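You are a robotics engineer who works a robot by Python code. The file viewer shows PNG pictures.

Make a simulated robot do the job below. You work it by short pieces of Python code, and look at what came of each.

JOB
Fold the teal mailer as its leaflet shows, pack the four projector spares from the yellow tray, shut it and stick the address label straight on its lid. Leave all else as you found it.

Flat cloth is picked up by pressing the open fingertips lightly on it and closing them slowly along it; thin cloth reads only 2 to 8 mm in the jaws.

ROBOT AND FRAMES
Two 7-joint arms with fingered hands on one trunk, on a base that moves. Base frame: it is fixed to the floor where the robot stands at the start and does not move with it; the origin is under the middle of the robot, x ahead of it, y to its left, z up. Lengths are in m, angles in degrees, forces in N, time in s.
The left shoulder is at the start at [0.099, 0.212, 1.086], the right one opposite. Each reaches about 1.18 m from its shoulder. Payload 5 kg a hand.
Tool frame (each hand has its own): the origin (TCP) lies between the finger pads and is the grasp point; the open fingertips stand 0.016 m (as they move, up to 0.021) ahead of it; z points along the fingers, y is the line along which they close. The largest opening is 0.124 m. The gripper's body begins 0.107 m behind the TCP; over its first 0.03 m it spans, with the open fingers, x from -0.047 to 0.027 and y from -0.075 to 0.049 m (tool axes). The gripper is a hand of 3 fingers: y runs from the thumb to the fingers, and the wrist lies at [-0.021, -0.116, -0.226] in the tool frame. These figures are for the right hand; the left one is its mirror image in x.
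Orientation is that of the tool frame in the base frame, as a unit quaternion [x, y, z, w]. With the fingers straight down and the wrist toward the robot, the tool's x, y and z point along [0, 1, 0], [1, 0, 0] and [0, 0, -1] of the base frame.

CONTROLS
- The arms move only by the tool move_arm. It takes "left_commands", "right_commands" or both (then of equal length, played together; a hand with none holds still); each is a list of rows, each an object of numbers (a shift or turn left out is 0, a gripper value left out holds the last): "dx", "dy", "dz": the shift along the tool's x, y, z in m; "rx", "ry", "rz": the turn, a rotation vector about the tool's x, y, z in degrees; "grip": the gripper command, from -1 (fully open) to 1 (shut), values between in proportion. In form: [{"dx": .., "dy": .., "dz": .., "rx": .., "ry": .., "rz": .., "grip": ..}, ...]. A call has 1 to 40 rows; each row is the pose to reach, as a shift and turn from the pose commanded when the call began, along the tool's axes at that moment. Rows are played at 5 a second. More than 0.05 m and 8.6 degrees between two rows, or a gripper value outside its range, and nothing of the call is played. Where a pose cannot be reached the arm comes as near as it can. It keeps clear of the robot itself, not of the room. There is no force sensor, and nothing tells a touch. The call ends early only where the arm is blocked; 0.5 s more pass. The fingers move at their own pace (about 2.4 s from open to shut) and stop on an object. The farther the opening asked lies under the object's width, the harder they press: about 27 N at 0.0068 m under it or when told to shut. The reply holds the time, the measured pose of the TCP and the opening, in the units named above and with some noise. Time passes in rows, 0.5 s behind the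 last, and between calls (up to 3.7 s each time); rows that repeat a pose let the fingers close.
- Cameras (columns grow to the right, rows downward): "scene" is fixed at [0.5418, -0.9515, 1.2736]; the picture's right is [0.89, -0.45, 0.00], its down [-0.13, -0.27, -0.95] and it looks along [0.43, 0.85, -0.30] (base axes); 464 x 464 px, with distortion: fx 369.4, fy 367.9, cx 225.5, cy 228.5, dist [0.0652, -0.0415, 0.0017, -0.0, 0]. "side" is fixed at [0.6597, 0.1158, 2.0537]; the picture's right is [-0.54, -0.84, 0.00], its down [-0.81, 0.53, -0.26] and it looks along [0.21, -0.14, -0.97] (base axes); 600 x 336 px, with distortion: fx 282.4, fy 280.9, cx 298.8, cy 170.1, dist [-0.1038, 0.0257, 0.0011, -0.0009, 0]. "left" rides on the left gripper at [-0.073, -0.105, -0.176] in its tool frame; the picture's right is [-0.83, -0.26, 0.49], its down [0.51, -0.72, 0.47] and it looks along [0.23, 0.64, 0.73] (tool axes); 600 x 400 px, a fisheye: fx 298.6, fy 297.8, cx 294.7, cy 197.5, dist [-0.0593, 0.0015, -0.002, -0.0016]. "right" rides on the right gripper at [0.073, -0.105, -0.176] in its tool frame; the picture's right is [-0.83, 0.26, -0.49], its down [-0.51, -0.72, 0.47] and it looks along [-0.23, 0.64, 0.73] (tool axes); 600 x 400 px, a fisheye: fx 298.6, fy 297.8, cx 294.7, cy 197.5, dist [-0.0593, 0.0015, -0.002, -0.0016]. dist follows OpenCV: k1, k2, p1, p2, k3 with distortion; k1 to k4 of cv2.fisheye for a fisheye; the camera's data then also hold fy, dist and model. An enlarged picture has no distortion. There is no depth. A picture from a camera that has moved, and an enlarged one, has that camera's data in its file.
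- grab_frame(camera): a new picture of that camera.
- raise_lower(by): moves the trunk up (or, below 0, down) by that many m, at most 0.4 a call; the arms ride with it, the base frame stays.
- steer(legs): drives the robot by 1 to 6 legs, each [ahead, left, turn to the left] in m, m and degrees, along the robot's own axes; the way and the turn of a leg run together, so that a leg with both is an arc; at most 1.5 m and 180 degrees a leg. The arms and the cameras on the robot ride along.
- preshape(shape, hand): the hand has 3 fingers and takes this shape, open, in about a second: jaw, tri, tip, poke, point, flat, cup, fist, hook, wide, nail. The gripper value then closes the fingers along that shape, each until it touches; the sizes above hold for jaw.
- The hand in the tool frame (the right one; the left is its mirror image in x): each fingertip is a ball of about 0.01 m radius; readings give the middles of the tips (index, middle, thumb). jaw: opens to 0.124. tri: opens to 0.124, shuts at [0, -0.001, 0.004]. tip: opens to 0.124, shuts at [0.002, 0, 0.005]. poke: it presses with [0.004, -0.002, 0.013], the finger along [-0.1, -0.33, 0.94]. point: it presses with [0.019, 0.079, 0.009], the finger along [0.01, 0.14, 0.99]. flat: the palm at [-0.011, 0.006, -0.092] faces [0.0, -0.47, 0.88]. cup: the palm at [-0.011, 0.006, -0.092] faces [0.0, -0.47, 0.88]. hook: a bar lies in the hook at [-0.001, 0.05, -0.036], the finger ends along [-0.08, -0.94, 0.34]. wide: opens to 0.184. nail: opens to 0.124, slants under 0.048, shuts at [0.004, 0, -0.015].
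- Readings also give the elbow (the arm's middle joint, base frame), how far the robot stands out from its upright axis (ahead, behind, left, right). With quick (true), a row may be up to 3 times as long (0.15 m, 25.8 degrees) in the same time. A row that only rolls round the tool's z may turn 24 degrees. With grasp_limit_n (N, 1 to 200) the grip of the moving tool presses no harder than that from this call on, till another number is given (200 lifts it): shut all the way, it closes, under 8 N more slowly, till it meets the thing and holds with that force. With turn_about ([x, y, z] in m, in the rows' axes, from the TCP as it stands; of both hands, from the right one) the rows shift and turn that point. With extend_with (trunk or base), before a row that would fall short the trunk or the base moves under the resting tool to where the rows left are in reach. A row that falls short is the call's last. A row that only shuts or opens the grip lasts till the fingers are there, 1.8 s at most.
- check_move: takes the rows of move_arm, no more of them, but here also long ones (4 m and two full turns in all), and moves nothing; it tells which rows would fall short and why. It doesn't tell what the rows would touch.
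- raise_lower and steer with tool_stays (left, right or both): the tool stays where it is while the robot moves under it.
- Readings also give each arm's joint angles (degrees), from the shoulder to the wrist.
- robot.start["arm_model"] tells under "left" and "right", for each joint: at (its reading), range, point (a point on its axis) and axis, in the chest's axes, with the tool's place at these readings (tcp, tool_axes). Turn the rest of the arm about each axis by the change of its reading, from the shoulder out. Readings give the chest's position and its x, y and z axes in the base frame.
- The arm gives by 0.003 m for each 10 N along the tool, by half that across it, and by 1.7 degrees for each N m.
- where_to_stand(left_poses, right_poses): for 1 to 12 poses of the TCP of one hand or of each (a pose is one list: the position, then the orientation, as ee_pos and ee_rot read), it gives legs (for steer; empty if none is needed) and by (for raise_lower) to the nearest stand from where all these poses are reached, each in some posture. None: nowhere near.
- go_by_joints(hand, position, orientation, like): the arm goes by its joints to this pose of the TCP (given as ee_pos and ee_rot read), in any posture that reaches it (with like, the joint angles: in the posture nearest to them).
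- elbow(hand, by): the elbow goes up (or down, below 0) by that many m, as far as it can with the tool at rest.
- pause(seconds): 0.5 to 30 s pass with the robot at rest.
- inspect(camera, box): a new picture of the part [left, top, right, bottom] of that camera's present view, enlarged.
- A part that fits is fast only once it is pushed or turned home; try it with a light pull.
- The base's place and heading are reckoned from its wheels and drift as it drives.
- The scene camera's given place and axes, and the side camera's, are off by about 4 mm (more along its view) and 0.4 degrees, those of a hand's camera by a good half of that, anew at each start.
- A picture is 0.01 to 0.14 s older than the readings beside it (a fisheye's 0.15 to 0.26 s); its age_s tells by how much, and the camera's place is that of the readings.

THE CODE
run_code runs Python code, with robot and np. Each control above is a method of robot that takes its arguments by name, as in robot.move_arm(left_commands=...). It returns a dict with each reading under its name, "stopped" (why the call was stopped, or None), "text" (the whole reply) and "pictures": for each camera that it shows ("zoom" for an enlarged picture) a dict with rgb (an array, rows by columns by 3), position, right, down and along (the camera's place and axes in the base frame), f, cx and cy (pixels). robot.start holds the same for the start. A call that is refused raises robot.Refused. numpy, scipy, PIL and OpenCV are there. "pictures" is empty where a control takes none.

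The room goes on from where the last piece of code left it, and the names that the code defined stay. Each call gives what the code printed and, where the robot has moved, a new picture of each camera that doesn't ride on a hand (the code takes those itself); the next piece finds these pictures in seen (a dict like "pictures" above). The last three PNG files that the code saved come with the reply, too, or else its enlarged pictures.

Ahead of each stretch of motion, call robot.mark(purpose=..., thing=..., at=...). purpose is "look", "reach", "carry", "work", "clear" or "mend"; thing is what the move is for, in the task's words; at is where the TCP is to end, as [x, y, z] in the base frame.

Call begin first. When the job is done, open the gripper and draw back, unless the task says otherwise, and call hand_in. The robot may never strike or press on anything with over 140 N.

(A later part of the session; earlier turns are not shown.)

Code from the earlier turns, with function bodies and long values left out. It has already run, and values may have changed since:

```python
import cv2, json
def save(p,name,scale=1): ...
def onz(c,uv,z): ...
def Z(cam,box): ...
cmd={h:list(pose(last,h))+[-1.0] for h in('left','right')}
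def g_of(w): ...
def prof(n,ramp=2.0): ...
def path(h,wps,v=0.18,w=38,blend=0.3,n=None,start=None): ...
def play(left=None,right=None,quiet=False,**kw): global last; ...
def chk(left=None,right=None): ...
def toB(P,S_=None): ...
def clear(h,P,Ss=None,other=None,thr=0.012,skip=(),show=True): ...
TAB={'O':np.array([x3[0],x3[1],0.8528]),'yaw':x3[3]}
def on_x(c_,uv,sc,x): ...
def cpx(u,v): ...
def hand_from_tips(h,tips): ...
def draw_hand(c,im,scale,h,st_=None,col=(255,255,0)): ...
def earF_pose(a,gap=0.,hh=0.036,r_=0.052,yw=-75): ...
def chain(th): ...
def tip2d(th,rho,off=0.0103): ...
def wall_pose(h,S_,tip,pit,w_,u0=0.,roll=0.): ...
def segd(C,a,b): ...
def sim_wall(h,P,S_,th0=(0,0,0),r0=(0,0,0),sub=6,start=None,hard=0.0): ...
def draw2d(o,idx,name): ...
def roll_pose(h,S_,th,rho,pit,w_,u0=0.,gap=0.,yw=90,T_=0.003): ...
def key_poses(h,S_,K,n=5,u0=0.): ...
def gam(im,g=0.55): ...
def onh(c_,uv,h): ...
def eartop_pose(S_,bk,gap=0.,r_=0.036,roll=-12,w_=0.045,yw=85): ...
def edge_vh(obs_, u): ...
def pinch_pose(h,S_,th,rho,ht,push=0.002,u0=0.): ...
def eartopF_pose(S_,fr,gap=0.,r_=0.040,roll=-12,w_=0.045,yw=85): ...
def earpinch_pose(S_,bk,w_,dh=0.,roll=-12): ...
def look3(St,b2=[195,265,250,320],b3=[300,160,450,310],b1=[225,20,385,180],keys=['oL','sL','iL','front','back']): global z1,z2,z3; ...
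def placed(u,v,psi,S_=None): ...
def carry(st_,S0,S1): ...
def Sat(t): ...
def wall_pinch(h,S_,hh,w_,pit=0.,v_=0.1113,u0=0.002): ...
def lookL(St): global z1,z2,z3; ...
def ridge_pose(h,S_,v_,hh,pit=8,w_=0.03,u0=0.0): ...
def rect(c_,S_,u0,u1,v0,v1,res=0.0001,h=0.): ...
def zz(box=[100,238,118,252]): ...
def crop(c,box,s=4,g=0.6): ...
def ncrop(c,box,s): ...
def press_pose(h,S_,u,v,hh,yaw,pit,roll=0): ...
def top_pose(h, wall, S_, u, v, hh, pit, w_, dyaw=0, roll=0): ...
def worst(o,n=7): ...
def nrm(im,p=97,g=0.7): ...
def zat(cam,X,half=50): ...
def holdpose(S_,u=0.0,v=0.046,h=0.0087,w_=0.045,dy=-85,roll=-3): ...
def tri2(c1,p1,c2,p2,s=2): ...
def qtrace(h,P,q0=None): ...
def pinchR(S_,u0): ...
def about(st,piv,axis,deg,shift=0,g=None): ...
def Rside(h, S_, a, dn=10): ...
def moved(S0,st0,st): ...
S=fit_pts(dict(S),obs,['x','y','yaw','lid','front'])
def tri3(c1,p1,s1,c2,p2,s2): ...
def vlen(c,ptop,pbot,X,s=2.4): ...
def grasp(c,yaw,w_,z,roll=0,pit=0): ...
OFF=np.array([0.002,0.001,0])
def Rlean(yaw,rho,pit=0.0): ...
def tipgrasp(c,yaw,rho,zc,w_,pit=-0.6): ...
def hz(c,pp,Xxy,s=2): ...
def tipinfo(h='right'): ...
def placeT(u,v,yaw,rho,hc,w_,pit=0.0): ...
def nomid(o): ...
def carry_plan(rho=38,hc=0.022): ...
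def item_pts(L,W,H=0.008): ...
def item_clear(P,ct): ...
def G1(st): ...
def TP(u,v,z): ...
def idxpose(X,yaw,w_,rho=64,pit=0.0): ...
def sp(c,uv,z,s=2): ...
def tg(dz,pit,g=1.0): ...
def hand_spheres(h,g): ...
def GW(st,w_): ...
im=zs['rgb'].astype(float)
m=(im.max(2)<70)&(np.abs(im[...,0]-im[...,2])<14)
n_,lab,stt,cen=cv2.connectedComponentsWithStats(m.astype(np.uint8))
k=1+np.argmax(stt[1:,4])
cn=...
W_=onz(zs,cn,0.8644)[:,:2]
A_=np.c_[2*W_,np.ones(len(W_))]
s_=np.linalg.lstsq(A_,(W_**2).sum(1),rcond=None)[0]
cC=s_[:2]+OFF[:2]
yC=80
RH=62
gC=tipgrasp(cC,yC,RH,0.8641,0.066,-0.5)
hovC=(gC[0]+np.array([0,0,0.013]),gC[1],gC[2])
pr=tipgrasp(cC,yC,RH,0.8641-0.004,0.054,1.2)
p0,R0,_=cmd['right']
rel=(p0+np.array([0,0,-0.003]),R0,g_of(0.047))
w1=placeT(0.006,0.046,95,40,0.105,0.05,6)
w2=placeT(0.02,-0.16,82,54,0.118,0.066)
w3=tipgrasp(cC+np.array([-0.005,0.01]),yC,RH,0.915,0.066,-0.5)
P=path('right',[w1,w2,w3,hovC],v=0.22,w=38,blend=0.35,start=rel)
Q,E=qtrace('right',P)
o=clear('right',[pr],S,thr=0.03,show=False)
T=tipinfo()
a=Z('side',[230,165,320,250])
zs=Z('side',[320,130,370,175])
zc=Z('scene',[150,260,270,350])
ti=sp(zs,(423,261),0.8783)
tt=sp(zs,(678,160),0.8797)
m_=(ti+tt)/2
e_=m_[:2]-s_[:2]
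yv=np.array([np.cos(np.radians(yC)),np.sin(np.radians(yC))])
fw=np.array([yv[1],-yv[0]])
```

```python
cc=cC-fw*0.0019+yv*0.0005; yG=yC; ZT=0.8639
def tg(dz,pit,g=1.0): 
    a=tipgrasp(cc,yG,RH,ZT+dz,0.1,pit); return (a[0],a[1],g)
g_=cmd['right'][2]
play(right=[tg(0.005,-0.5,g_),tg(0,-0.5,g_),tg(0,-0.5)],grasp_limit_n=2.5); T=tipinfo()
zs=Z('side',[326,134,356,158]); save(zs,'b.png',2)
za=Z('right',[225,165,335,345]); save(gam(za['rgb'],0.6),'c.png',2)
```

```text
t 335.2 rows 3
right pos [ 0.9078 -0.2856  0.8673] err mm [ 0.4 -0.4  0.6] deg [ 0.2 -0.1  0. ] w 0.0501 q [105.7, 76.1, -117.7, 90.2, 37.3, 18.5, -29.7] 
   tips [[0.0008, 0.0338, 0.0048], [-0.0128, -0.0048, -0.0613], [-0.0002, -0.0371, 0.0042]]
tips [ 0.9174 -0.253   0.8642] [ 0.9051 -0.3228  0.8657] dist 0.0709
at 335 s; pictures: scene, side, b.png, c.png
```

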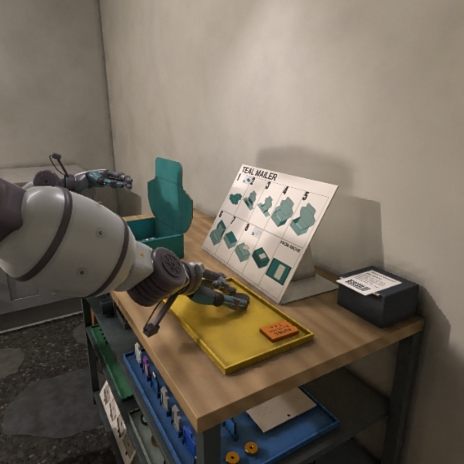

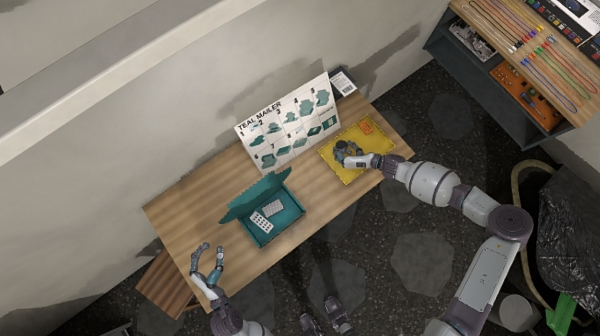

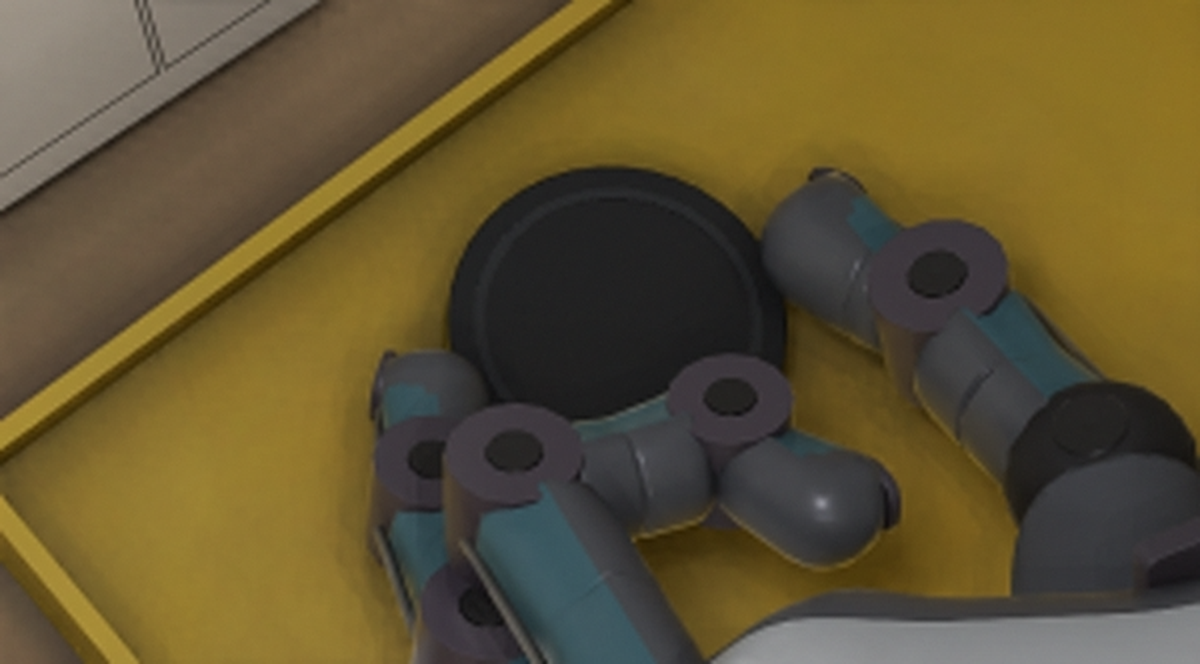

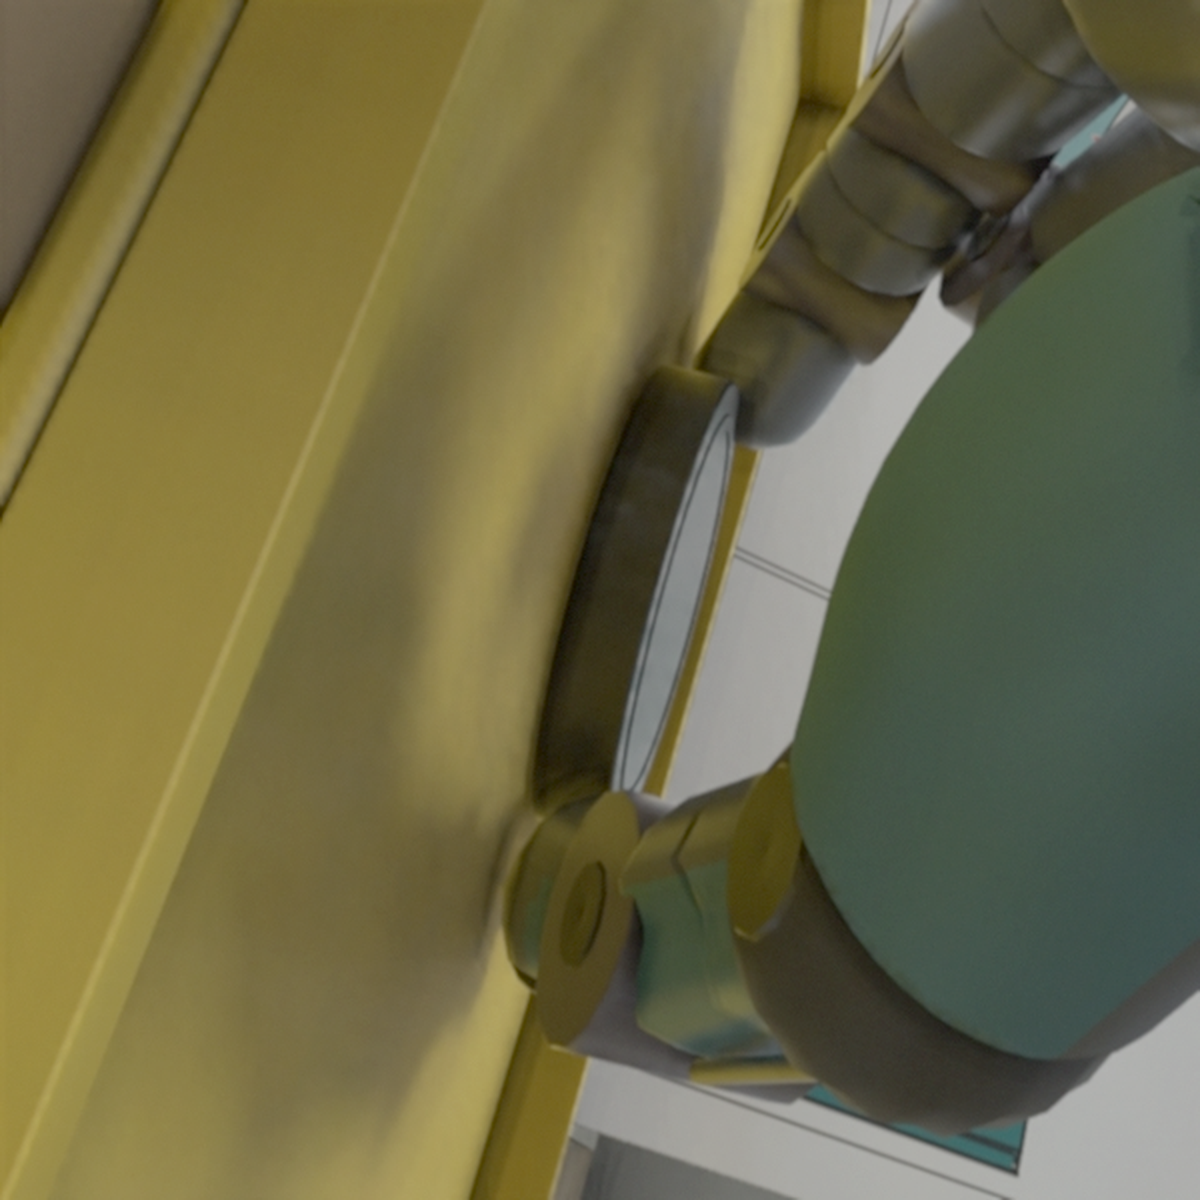

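```python
robot.mark(purpose='carry',thing='lens cap (projector spare)',at=[float(x) for x in placeT(0.03,0.03,85,40,0.023,0.05)[0]])
play(right=[tg(-0.004,0.4),tg(-0.008,1.2),tg(-0.0085,1.2)]); T=tipinfo()
play(right=[tg(-0.002,0.6),tg(0.005,0.0),tg(0.014,-0.3)]); T=tipinfo()
zb=Z('right',[225,165,335,345]); save(gam(zb['rgb'],0.6),'c.png',2)
zs=Z('side',[326,134,356,158]); save(zs,'b.png',2)
ct=item_pts(0.055,0.055,0.009)
p0,R0,_=cmd['right']
w1=(p0+np.array([-0.02,0.05,0.04]),R0,1.0)
w1b=G1(placeT(0.018,-0.15,78,62,0.104,0.05))
w2=G1(placeT(0.024,0.018,80,60,0.108,0.05))
w3=G1(placeT(0.028,0.027,83,44,0.06,0.05))
w4=G1(placeT(0.029,0.028,84,40,0.0235,0.05))
P=path('right',[w1,w1b,w2,w3,w4],v=0.22,w=32,blend=0.35)
Pm=[GW(st,0.053) for st in P]
print(len(P),worst(clear('right',Pm,S,other=[cmd['left']],thr=0.03,skip=('tray',),show=False),14))
print(worst(clear('right',[GW(w4,0.062)],S,thr=0.03,show=False),8))
print(item_clear(P,ct))
Q,E=qtrace('right',P); print(np.round(Q[::2]),E.max(), np.round(np.abs(np.diff(Q,axis=0)).max(0)))
```

```text
t 336.0 rows 3
right pos [ 0.9081 -0.2863  0.8638] err mm [ 0.7 -1.   5.6] deg [-0.2 -0.1  0. ] w 0.0488 q [104.0, 75.7, -116.7, 89.1, 38.9, 20.4, -30.2] 
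   tips [[0.0008, 0.0338, 0.0048], [-0.0126, -0.0053, -0.0636], [-0.0021, -0.0374, 0.0038]]
tips [ 0.9178 -0.2536  0.8615] [ 0.9059 -0.3239  0.8632] dist 0.0713
t 337.0 rows 3
right pos [ 0.9083 -0.285   0.8811] err mm [0.9 0.2 0.4] deg [ 0.3  0.1 -0. ] w 0.0489 q [108.0, 76.9, -118.6, 91.1, 34.2, 17.7, -25.9] 
   tips [[0.0008, 0.0338, 0.0048], [-0.0126, -0.0053, -0.0636], [0.0011, -0.0376, 0.004]]
tips [ 0.918  -0.2524  0.8781] [ 0.9047 -0.3225  0.8782] dist 0.0714
16 iL/idx2 12@15, iL/idx1 12@15, sL/idx2 14@14, sL/idx1 14@14, base/idxT 14@15, base/thT 15@15, table/idxT 16@15, table/thT 17@15, eBL/idx2 17@15, eBL/idx1 17@15, eFL/idx1 18@15, eFL/idx2 18@15, base/idx3 19@15, oL/idx1 19@15
iL/idx1 11@0, iL/idx2 11@0, base/idxT 14@0, base/thT 15@0, sL/idx1 16@0, eBL/idx1 16@0, eBL/idx2 16@0, table/idxT 16@0
tray 12@0, oR 20@7, sR 20@7, iR 20@7, back 16@15, lid 20@12, table 7@15, base 5@15
[[ 108.   78. -118.   95.   35.   15.  -27.]
 [ 101.   81. -105.  106.   41.    5.  -35.]
 [  73.   79.  -74.  114.   29.   -7.  -26.]
 [  68.   74.  -67.  121.   21.  -17.  -20.]
 [  69.   67.  -66.  125.   19.  -27.  -19.]
 [  70.   58.  -67.  127.   17.  -37.  -19.]
 [  76.   54.  -72.  123.   30.  -39.  -23.]
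 [  79.   52.  -76.  117.   45.  -37.  -30.]] 5.3237725119937916e-05 [18.  5. 21.  6.  9.  6.  6.]
at 337 s; pictures: scene, side, c.png, b.png
```

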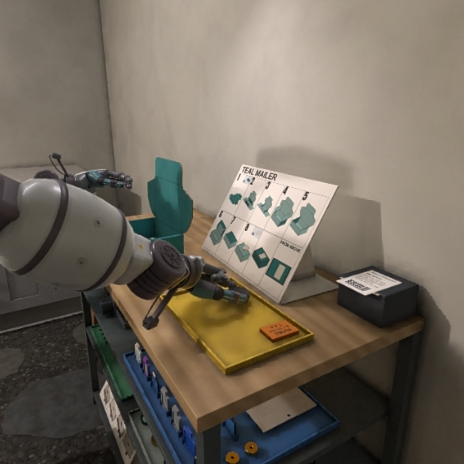

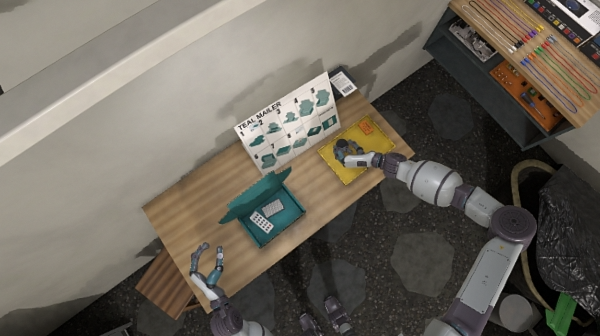

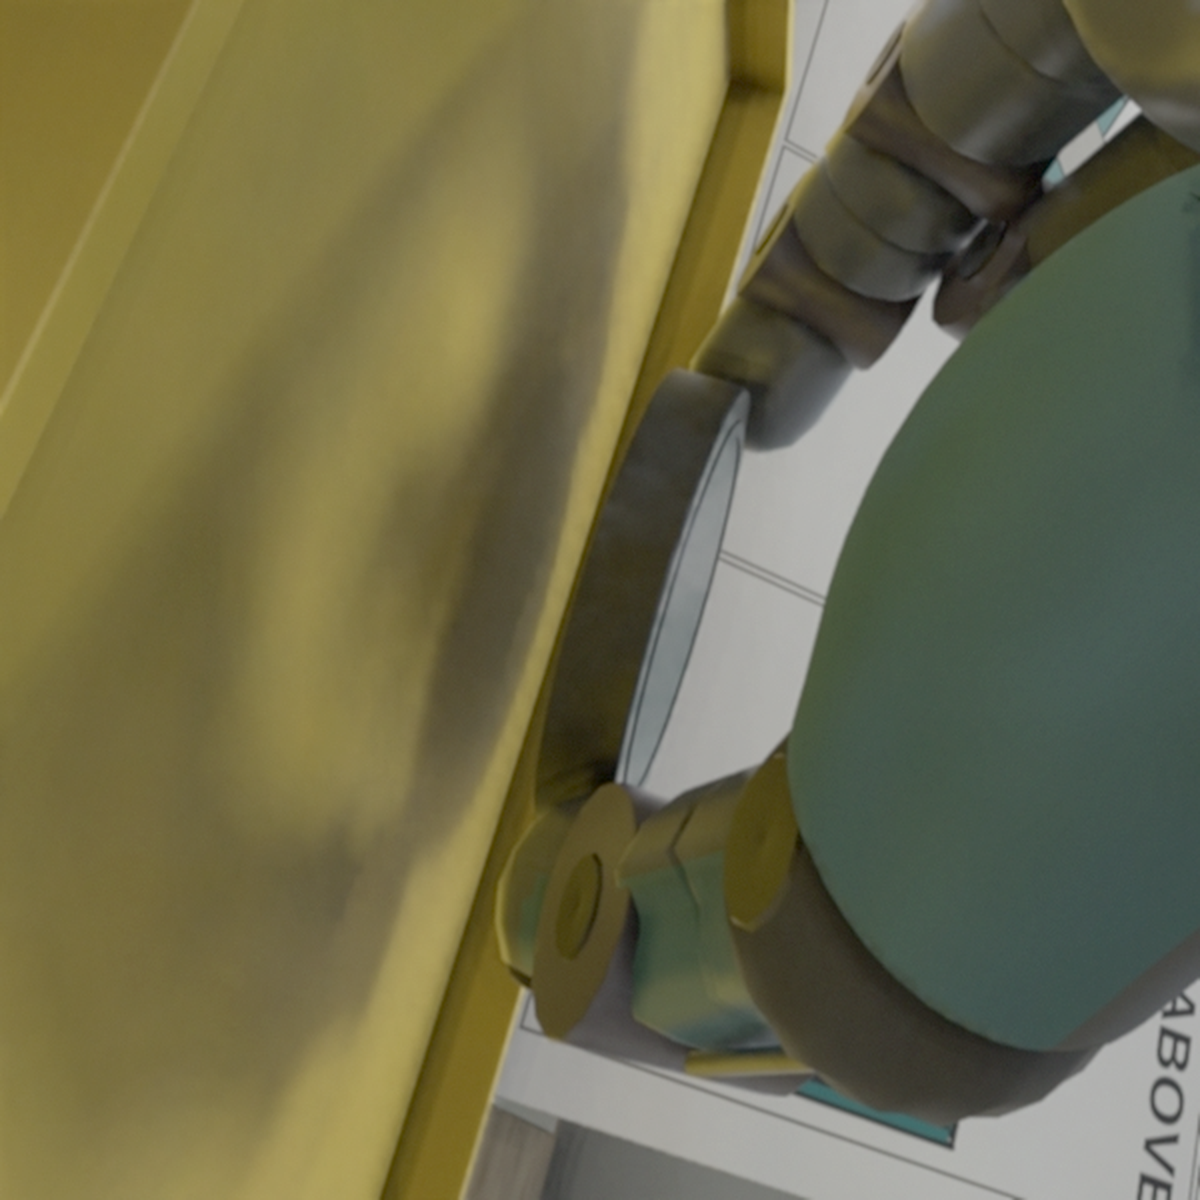

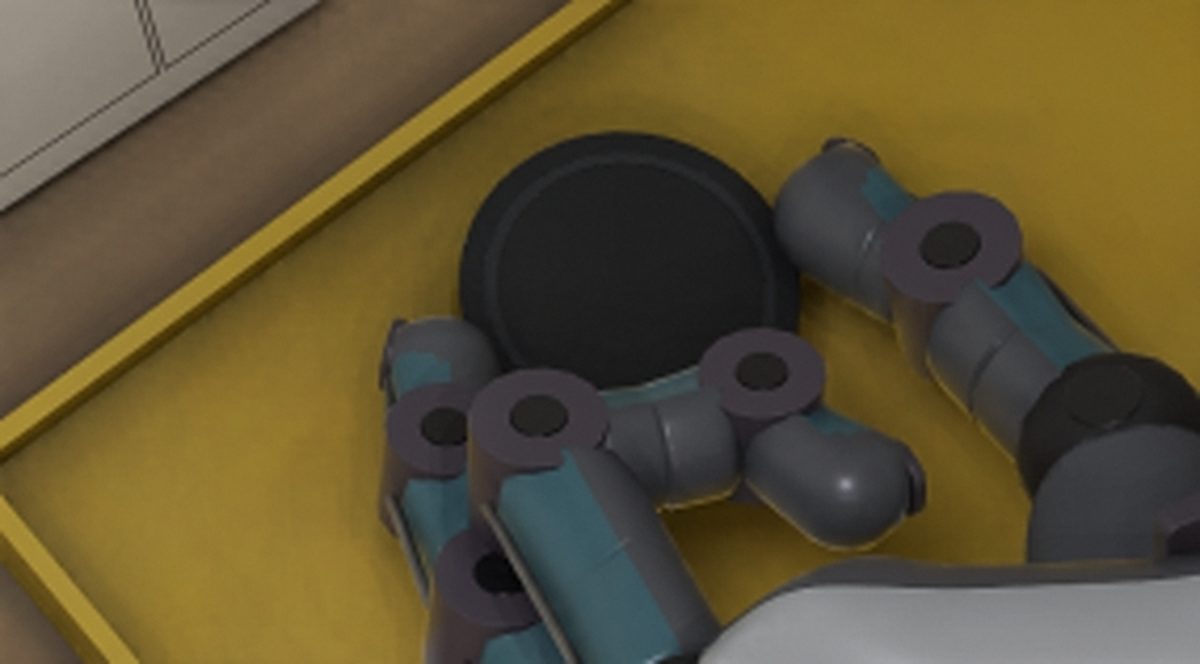

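```python
play(right=P); T=tipinfo()
a=Z('side',[230,165,320,250]); save(a,'a.png',2)
```

```text
t 341.1 rows 16
right pos [0.8398 0.1677 0.8805] err mm [1.5 0.4 0.5] deg [ 0.2 -0.1  0.1] w 0.0462 q [74.6, 50.7, -70.7, 115.8, 48.6, -38.7, -35.1] 
   tips [[0.001, 0.0309, 0.005], [-0.0126, -0.0053, -0.0636], [0.0009, -0.0349, 0.0043]]
tips [0.8426 0.1986 0.8762] [0.8415 0.1328 0.8765] dist 0.0658
at 341 s; pictures: scene, side, a.png
```

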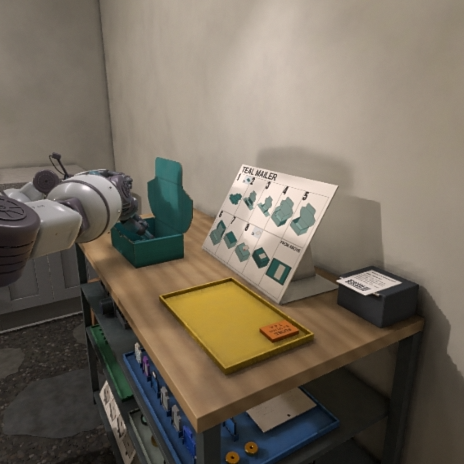

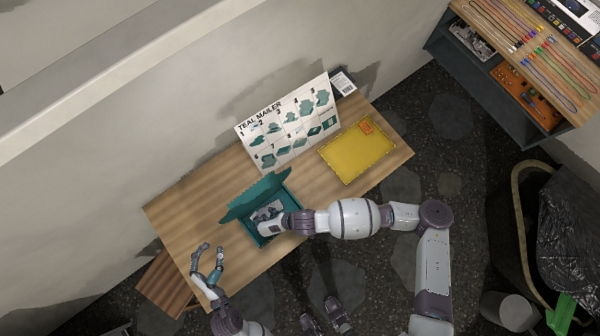

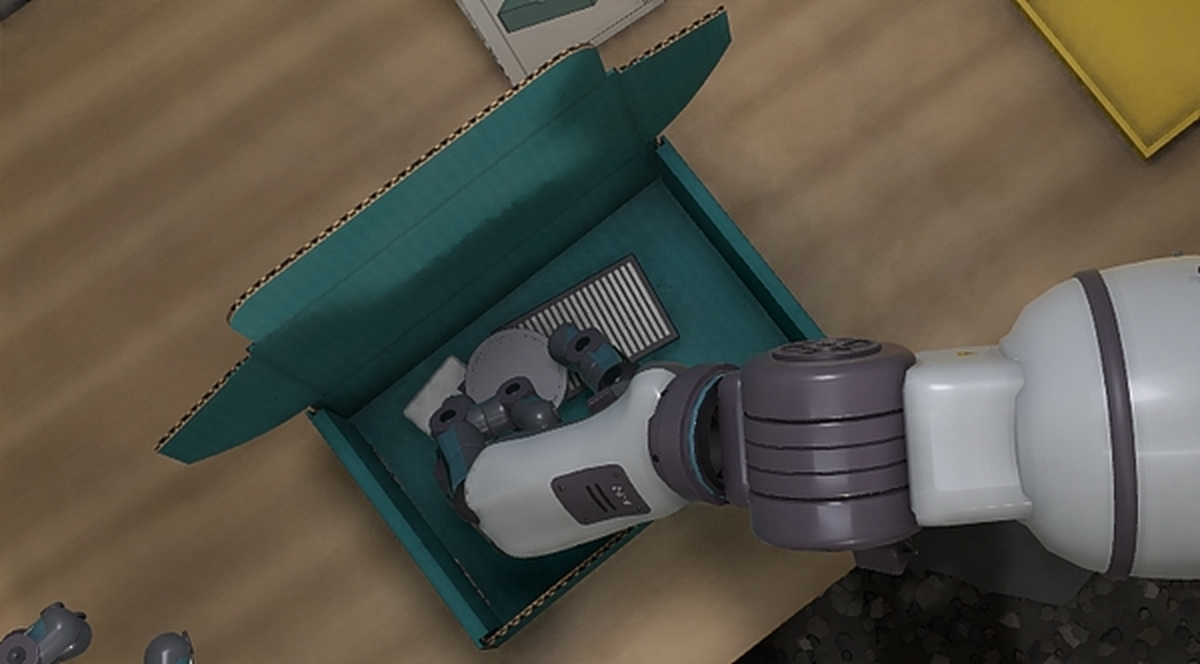

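```python
zs=Z('side',[350,115,385,142]); save(zs,'a.png',2)
def thpose(X,yaw,w_,rho=62,pit=0.0):
    R=Rlean(yaw,rho,pit); return (np.array(X)-R@np.array([0.0,-w_/2-0.0107,0.0037]),R,g_of(w_))
yU=90
hovU=thpose(TP(0.078,-0.7465,0.884),yU,0.054,62,3)
p0,R0,_=cmd['right']
rel=(p0+np.array([0,0,-0.001]),R0,g_of(0.062))
w1=placeT(0.022,0.018,84,46,0.108,0.062)
w2=placeT(0.02,-0.17,82,56,0.118,0.054)
w3=thpose(TP(0.072,-0.73,0.92),yU,0.054,62,3)
P=path('right',[w1,w2,w3,hovU],v=0.24,w=38,blend=0.35,start=rel)
print(len(P),worst(clear('right',P,S,other=[cmd['left']],thr=0.03,skip=('tray',),show=False),14))
Q,E=qtrace('right',P); print(np.round(Q[::2]),E.max(), np.round(np.abs(np.diff(Q,axis=0)).max(0)))
chk(right=[rel]+P)
```

```text
16 iL/idx1 13@0, iL/idx2 13@0, sL/idx1 13@0, sL/idx2 13@0, oL/idx1 20@0, oL/idx2 20@0, eBL/idx2 22@0, table/thT 23@15, eFL/idx1 25@0, eFL/idx2 25@0, eBL/idx1 25@0, table/idxT 27@15, iL/idx3 27@0, table/th3 29@15
[[  75.   52.  -70.  118.   48.  -40.  -34.]
 [  77.   59.  -67.  123.   48.  -38.  -35.]
 [  76.   69.  -68.  122.   52.  -26.  -43.]
 [  78.   77.  -73.  117.   75.  -14.  -68.]
 [  61.   79.  -55.  107.  124.  -17. -121.]
 [  49.   78.  -42.   95.  145.  -27. -145.]
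 [  48.   75.  -37.   80.  151.  -41. -155.]
 [  52.   69.  -36.   64.  150.  -52. -161.]] 5.2519400374255284e-05 [10.  5. 11.  9. 28.  7. 29.]
every row is in reach
right fingertips at the last pose, as now bent (base frame): [[0.926, -0.384, 0.886], [0.872, -0.423, 0.928], [0.925, -0.45, 0.883]]
at 341 s; pictures: scene, side, a.png
```

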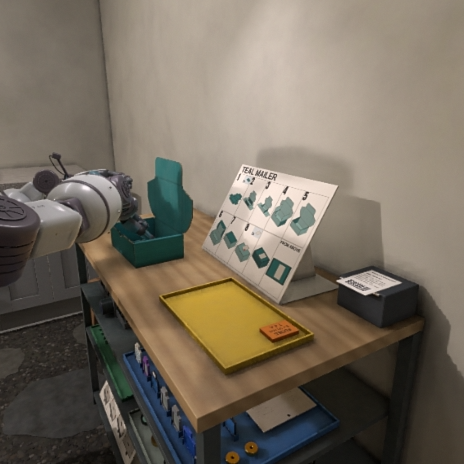

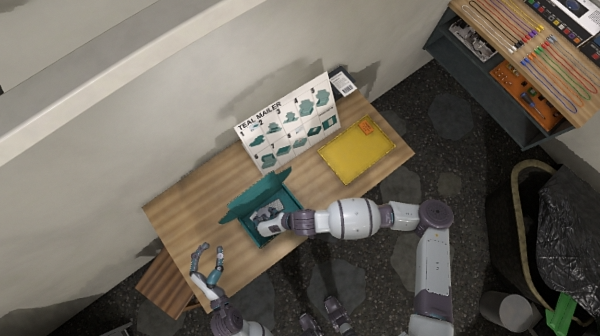

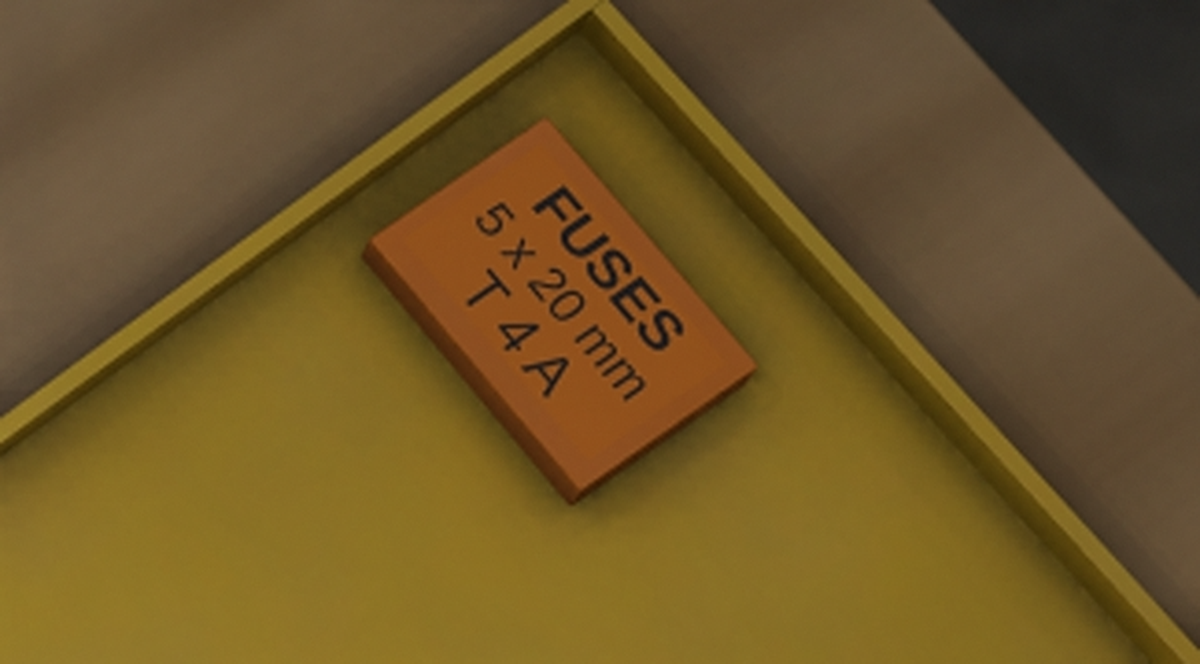

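```python
print([j['range'] for j in robot.start['arm_model']['right']['joints']] if 'joints' in robot.start['arm_model']['right'] else robot.start['arm_model']['right'])
FU=[sp(zs,q,0.8633) for q in [(371,240),(547,119),(756,369),(579,492)]]
print(np.round([toB(q,TAB) for q in FU],4))
def seqU(yU0,yU1,yG):
    hov=thpose(TP(0.078,-0.7465,0.884),yU0,0.054,62,3); w3=thpose(TP(0.072,-0.73,0.92),yU0,0.054,62,3)
    w2=placeT(0.02,-0.17,(yU0+84)/2-8,56,0.118,0.054)
    Pa=path('right',[w1,w2,w3,hov],v=0.24,w=38,blend=0.35,start=rel)
    d0=thpose(TP(0.078,-0.7465,0.873),yU0,0.054,62,3); d1=thpose(TP(0.02,-0.568,0.873),yU1,0.054,62,3)
    Pb=path('right',[d1],v=0.12,start=d0)
    gr=tipgrasp(TP(0.02,-0.55,0)[:2],yG,62,0.864,0.05)
    Pc=path('right',[(gr[0]+np.array([-0.005,0.05,0.055]),gr[1],1.0),placeT(0.018,-0.15,82,62,0.104,0.05),placeT(0.022,-0.045,82,60,0.106,0.05),placeT(0.025,-0.04,84,40,0.024,0.05)],v=0.24,start=gr)
    PP_=Pa+Pb+[gr]+Pc; Q,E=qtrace('right',PP_); return PP_,Q,len(Pa),len(Pb)
for y0_,y1_ in [(90,90),(65,90),(55,75)]:
    PP_,Q,na,nb=seqU(y0_,y1_,y1_); print(y0_,y1_,na,nb,len(PP_)); print(np.round(Q[[na//2,na-1,na+nb//2,na+nb,na+nb+3,na+nb+6,na+nb+9,-1]])); print(np.round(np.abs(np.diff(Q[:na],axis=0)).max(0)),np.round(np.abs(np.diff(Q[na+nb:],axis=0)).max(0)))
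```

```text
{'at': [105.39, 60.28, -28.93, 125.87, -106.97, 109.63, -131.72], 'range': [[-66.0, 170.0], [-23.0, 147.0], [-147.0, 147.0], [2.0, 144.0], [-164.0, 164.0], [-115.0, 115.0], [-172.0, 172.0]], 'point': [[0.02, -0.128, 0.0], [0.02, -0.2117, 0.0], [0.0886, -0.3364, 0.0189], [0.2548, -0.6186, 0.0972], [0.2526, -0.5395, 0.2197], [0.2105, -0.3283, 0.429], [0.2631, -0.3283, 0.4131]], 'axis': [[0.0, -1.0, 0.0], [0.2654, 0.0, -0.9641], [0.4779, -0.8685, 0.1316], [-0.8613, -0.4339, 0.2646], [-0.1401, 0.7032, 0.697], [-0.2158, 0.6654, -0.7146], [0.9572, -0.0003, -0.2893]], 'slides': [False, False, False, False, False, False, False], 'tcp': [0.4371, -0.307, 0.3153], 'tool_axes': [[0.0002, 1.0, -0.0002], [0.8071, -0.0001, 0.5904], [0.5904, -0.0003, -0.8071]]}
[[ 0.1097 -0.7087  0.0105]
 [ 0.1085 -0.7522  0.0105]
 [ 0.0451 -0.7501  0.0105]
 [ 0.0463 -0.7067  0.0105]]
90 90 16 10 43
[[  61.   80.  -56.  108.  118.  -15. -114.]
 [  51.   67.  -34.   62.  147.  -53. -161.]
 [  35.   72.  -28.   85.  151.  -36. -160.]
 [  30.   75.  -28.   94.  150.  -27. -160.]
 [  32.   77.  -30.   99.  149.  -23. -156.]
 [  41.   80.  -39.  108.  139.  -15. -143.]
 [  47.   73.  -42.  118.   67.  -15.  -71.]
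 [  53.   49.  -42.  115.   58.  -48.  -57.]]
[13.  5. 14.  9. 29.  8. 31.] [10.  6. 13.  5. 32.  8. 33.]
65 90 16 10 43
[[  63.   78.  -58.  115.   27.  -18.  -18.]
 [  87.   77.  -92.   79.   30.   15.  -16.]
 [  88.   81.  -96.   90.   21.   22.  -15.]
 [  90.   81. -100.   94.   11.   24.  -12.]
 [  93.   83. -100.   99.    7.   21.   -8.]
 [  98.   83. -102.  108.    1.   12.    0.]
 [  99.   78. -101.  118.    2.   -5.    2.]
 [ 116.   55. -121.  115.   34.  -16.   -3.]]
[12.  4. 14.  7.  6.  6.  8.] [ 6.  5.  7.  5. 11.  6.  3.]
55 75 16 10 43
[[ 59.  76. -54. 117.  18. -27.  -7.]
 [ 57.  75. -54.  84.  16.   0.  -7.]
 [ 43.  77. -44.  97.  14.   3. -11.]
 [ 40.  80. -45. 103.  12.   4. -13.]
 [ 43.  81. -46. 107.  13.   0. -12.]
 [ 54.  82. -56. 114.  19.  -6. -17.]
 [ 67.  77. -66. 120.  28. -12. -27.]
 [ 80.  59. -78. 115.  57. -31. -40.]]
[4. 4. 3. 6. 7. 5. 6.] [ 7.  5.  6.  4. 12.  7.  5.]
at 341 s; pictures: none, as the robot has not moved
```

```python
yU=65
hovU=thpose(TP(0.078,-0.7465,0.885),yU,0.054,62,3); w3=thpose(TP(0.072,-0.73,0.92),yU,0.054,62,3)
w2=placeT(0.02,-0.17,(yU+84)/2-8,56,0.118,0.054)
P=path('right',[w1,w2,w3,hovU],v=0.24,w=38,blend=0.35,start=rel)
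print(len(P),worst(clear('right',P+[thpose(TP(0.078,-0.7465,0.873),yU,0.054,62,3)],S,other=[cmd['left']],thr=0.03,skip=('tray',),show=False),14))
robot.mark(purpose='clear',thing='lens cap in the mailer',at=[float(x) for x in w1[0]])
play(right=[rel],grasp_limit_n=12); tipinfo()
robot.mark(purpose='reach',thing='fuse pack (projector spare)',at=[float(x) for x in hovU[0]])
play(right=P); T=tipinfo()
print('thumb TAB',toB(T[2]-np.r_[OFF[:2],0],TAB))
a=Z('side',[230,165,320,250]); save(a,'a.png',2)
zs=Z('side',[340,112,390,152]); save(zs,'b.png',2)
za=Z('right',[225,165,335,345]); save(gam(za['rgb'],0.6),'c.png',2)
```

```text
16 table/thT 12@16, iL/idx1 14@0, iL/idx2 14@0, sL/idx1 14@0, sL/idx2 14@0, table/idxT 16@16, table/th3 18@16, table/idx3 18@16, table/idx2 19@16, oL/idx1 20@0, oL/idx2 20@0, table/cam 21@16, table/th2 21@16, eBL/idx2 22@0
t 342.5 rows 1
right pos [0.8393 0.1674 0.8786] err mm [ 1.   0.1 -0.4] deg [0.1 0.  0. ] w 0.0608 q [74.5, 50.7, -70.7, 115.7, 48.6, -38.7, -35.0] 
   tips [[-0.0001, 0.0402, 0.0052], [-0.0124, -0.0057, -0.0591], [0.0015, -0.0436, 0.0038]]
tips [0.8432 0.2076 0.8748] [0.8401 0.1238 0.8746] dist 0.0838
t 346.5 rows 16
right pos [ 0.9384 -0.4168  0.8878] err mm [ 0.5  1.  -0.9] deg [0.1 0.  0.2] w 0.0547 q [89.8, 77.1, -96.4, 79.2, 33.2, 15.9, -18.7] 
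   tips [[0.0004, 0.0369, 0.0051], [-0.0126, -0.0042, -0.0568], [-0.0005, -0.0387, 0.0038]]
tips [ 0.9579 -0.385   0.887 ] [ 0.9254 -0.4533  0.8844] dist 0.0756
thumb TAB [ 0.0785 -0.7466  0.0316]
at 346 s; pictures: scene, side, a.png, b.png, c.png
```

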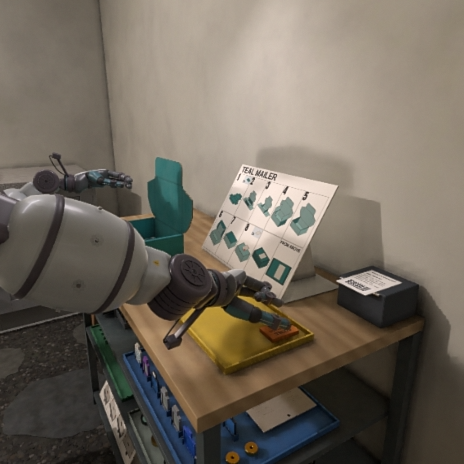

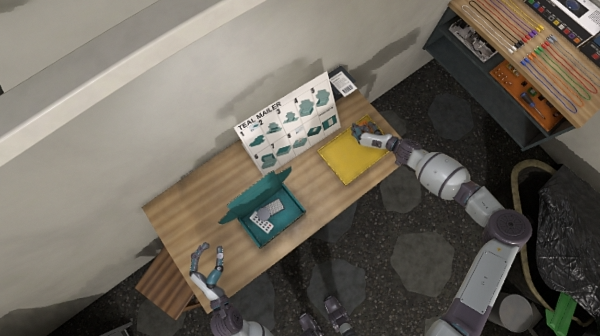

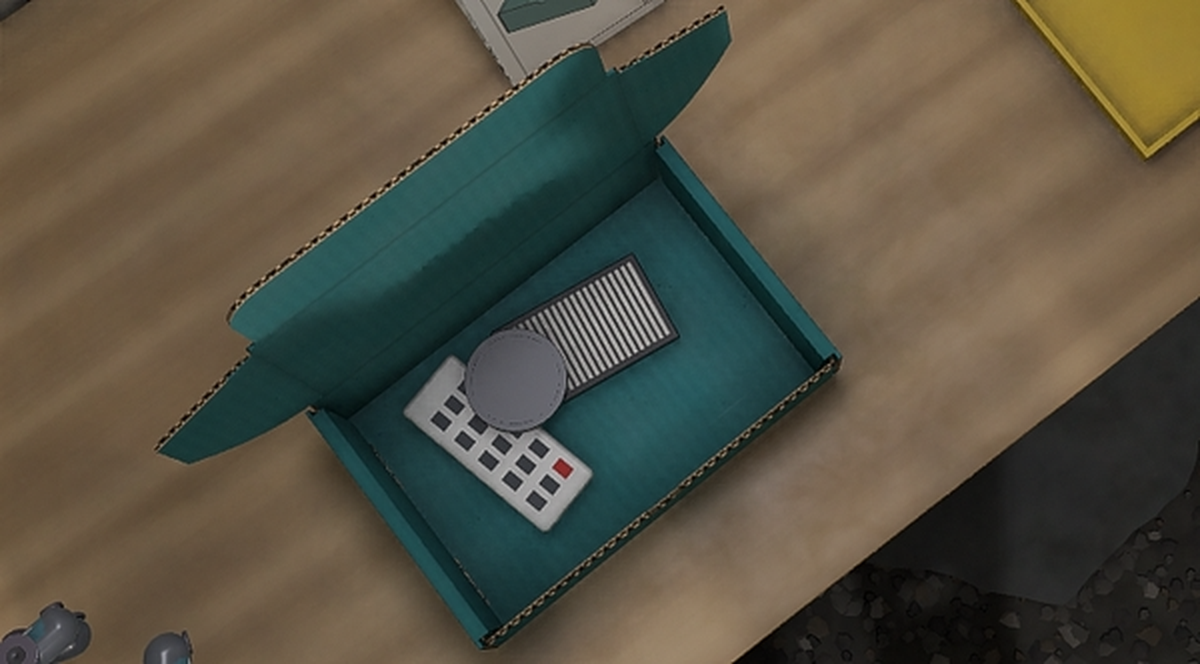

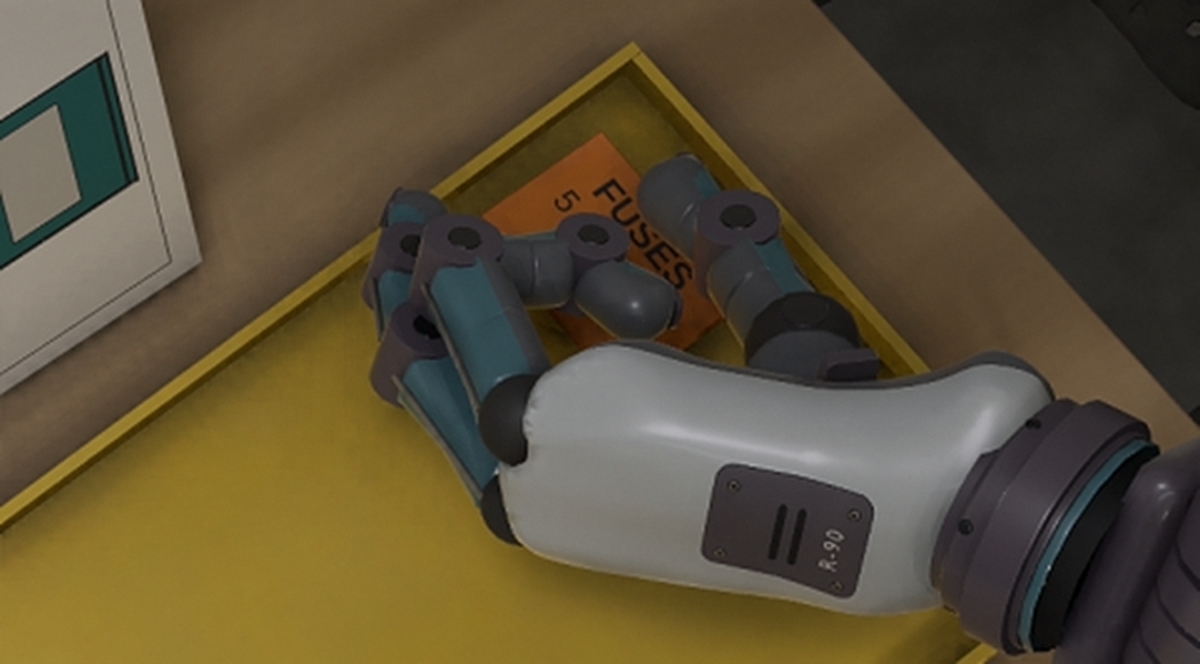

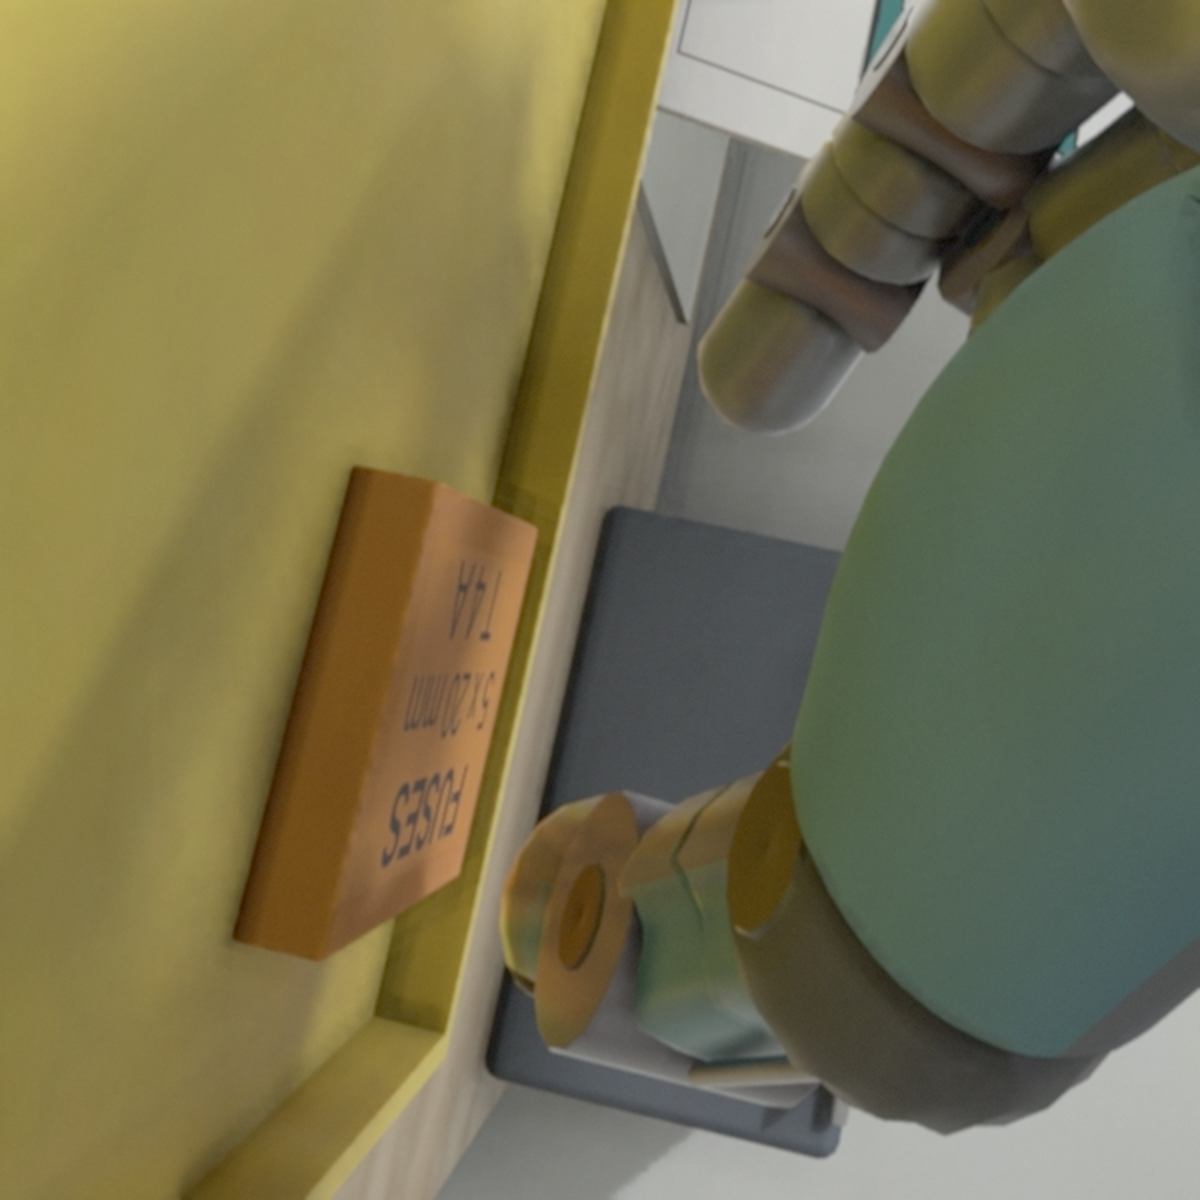

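```python
d0=thpose(TP(0.078,-0.7465,0.8712),yU,0.054,62,3); d1=thpose(TP(0.02,-0.570,0.8712),88,0.054,62,3)
robot.mark(purpose='work',thing='fuse pack (slide it clear of the tray rim)',at=[float(x) for x in d1[0]])
Pd=[thpose(TP(0.078,-0.7465,0.877),yU,0.054,62,3),d0]
n_=13
for s in prof(n_):
    Pd.append(thpose(TP(0.078-0.058*s,-0.7465+0.1765*s,0.8712),yU+(88-yU)*s,0.054,62,3))
play(right=Pd); T=tipinfo()
print('thumb TAB',toB(T[2]-np.r_[OFF[:2],0],TAB))
zs=Z('side',[320,135,370,180]); save(zs,'b.png',2)
za=Z('right',[225,165,335,345]); save(gam(za['rgb'],0.6),'c.png',2)
```

```text
t 349.8 rows 15
right pos [ 0.8533 -0.2419  0.8748] err mm [-0.7  1.2 -0.1] deg [-0.1  0.   0.1] w 0.0544 q [88.0, 81.5, -98.0, 96.5, 17.6, 22.7, -15.5] 
   tips [[0.0004, 0.0369, 0.0051], [-0.0126, -0.0042, -0.0568], [-0.0003, -0.0366, 0.003]]
tips [ 0.8588 -0.2051  0.8739] [ 0.8549 -0.2785  0.8718] dist 0.0735
thumb TAB [ 0.0191 -0.5676  0.019 ]
at 350 s; pictures: scene, side, b.png, c.png
```

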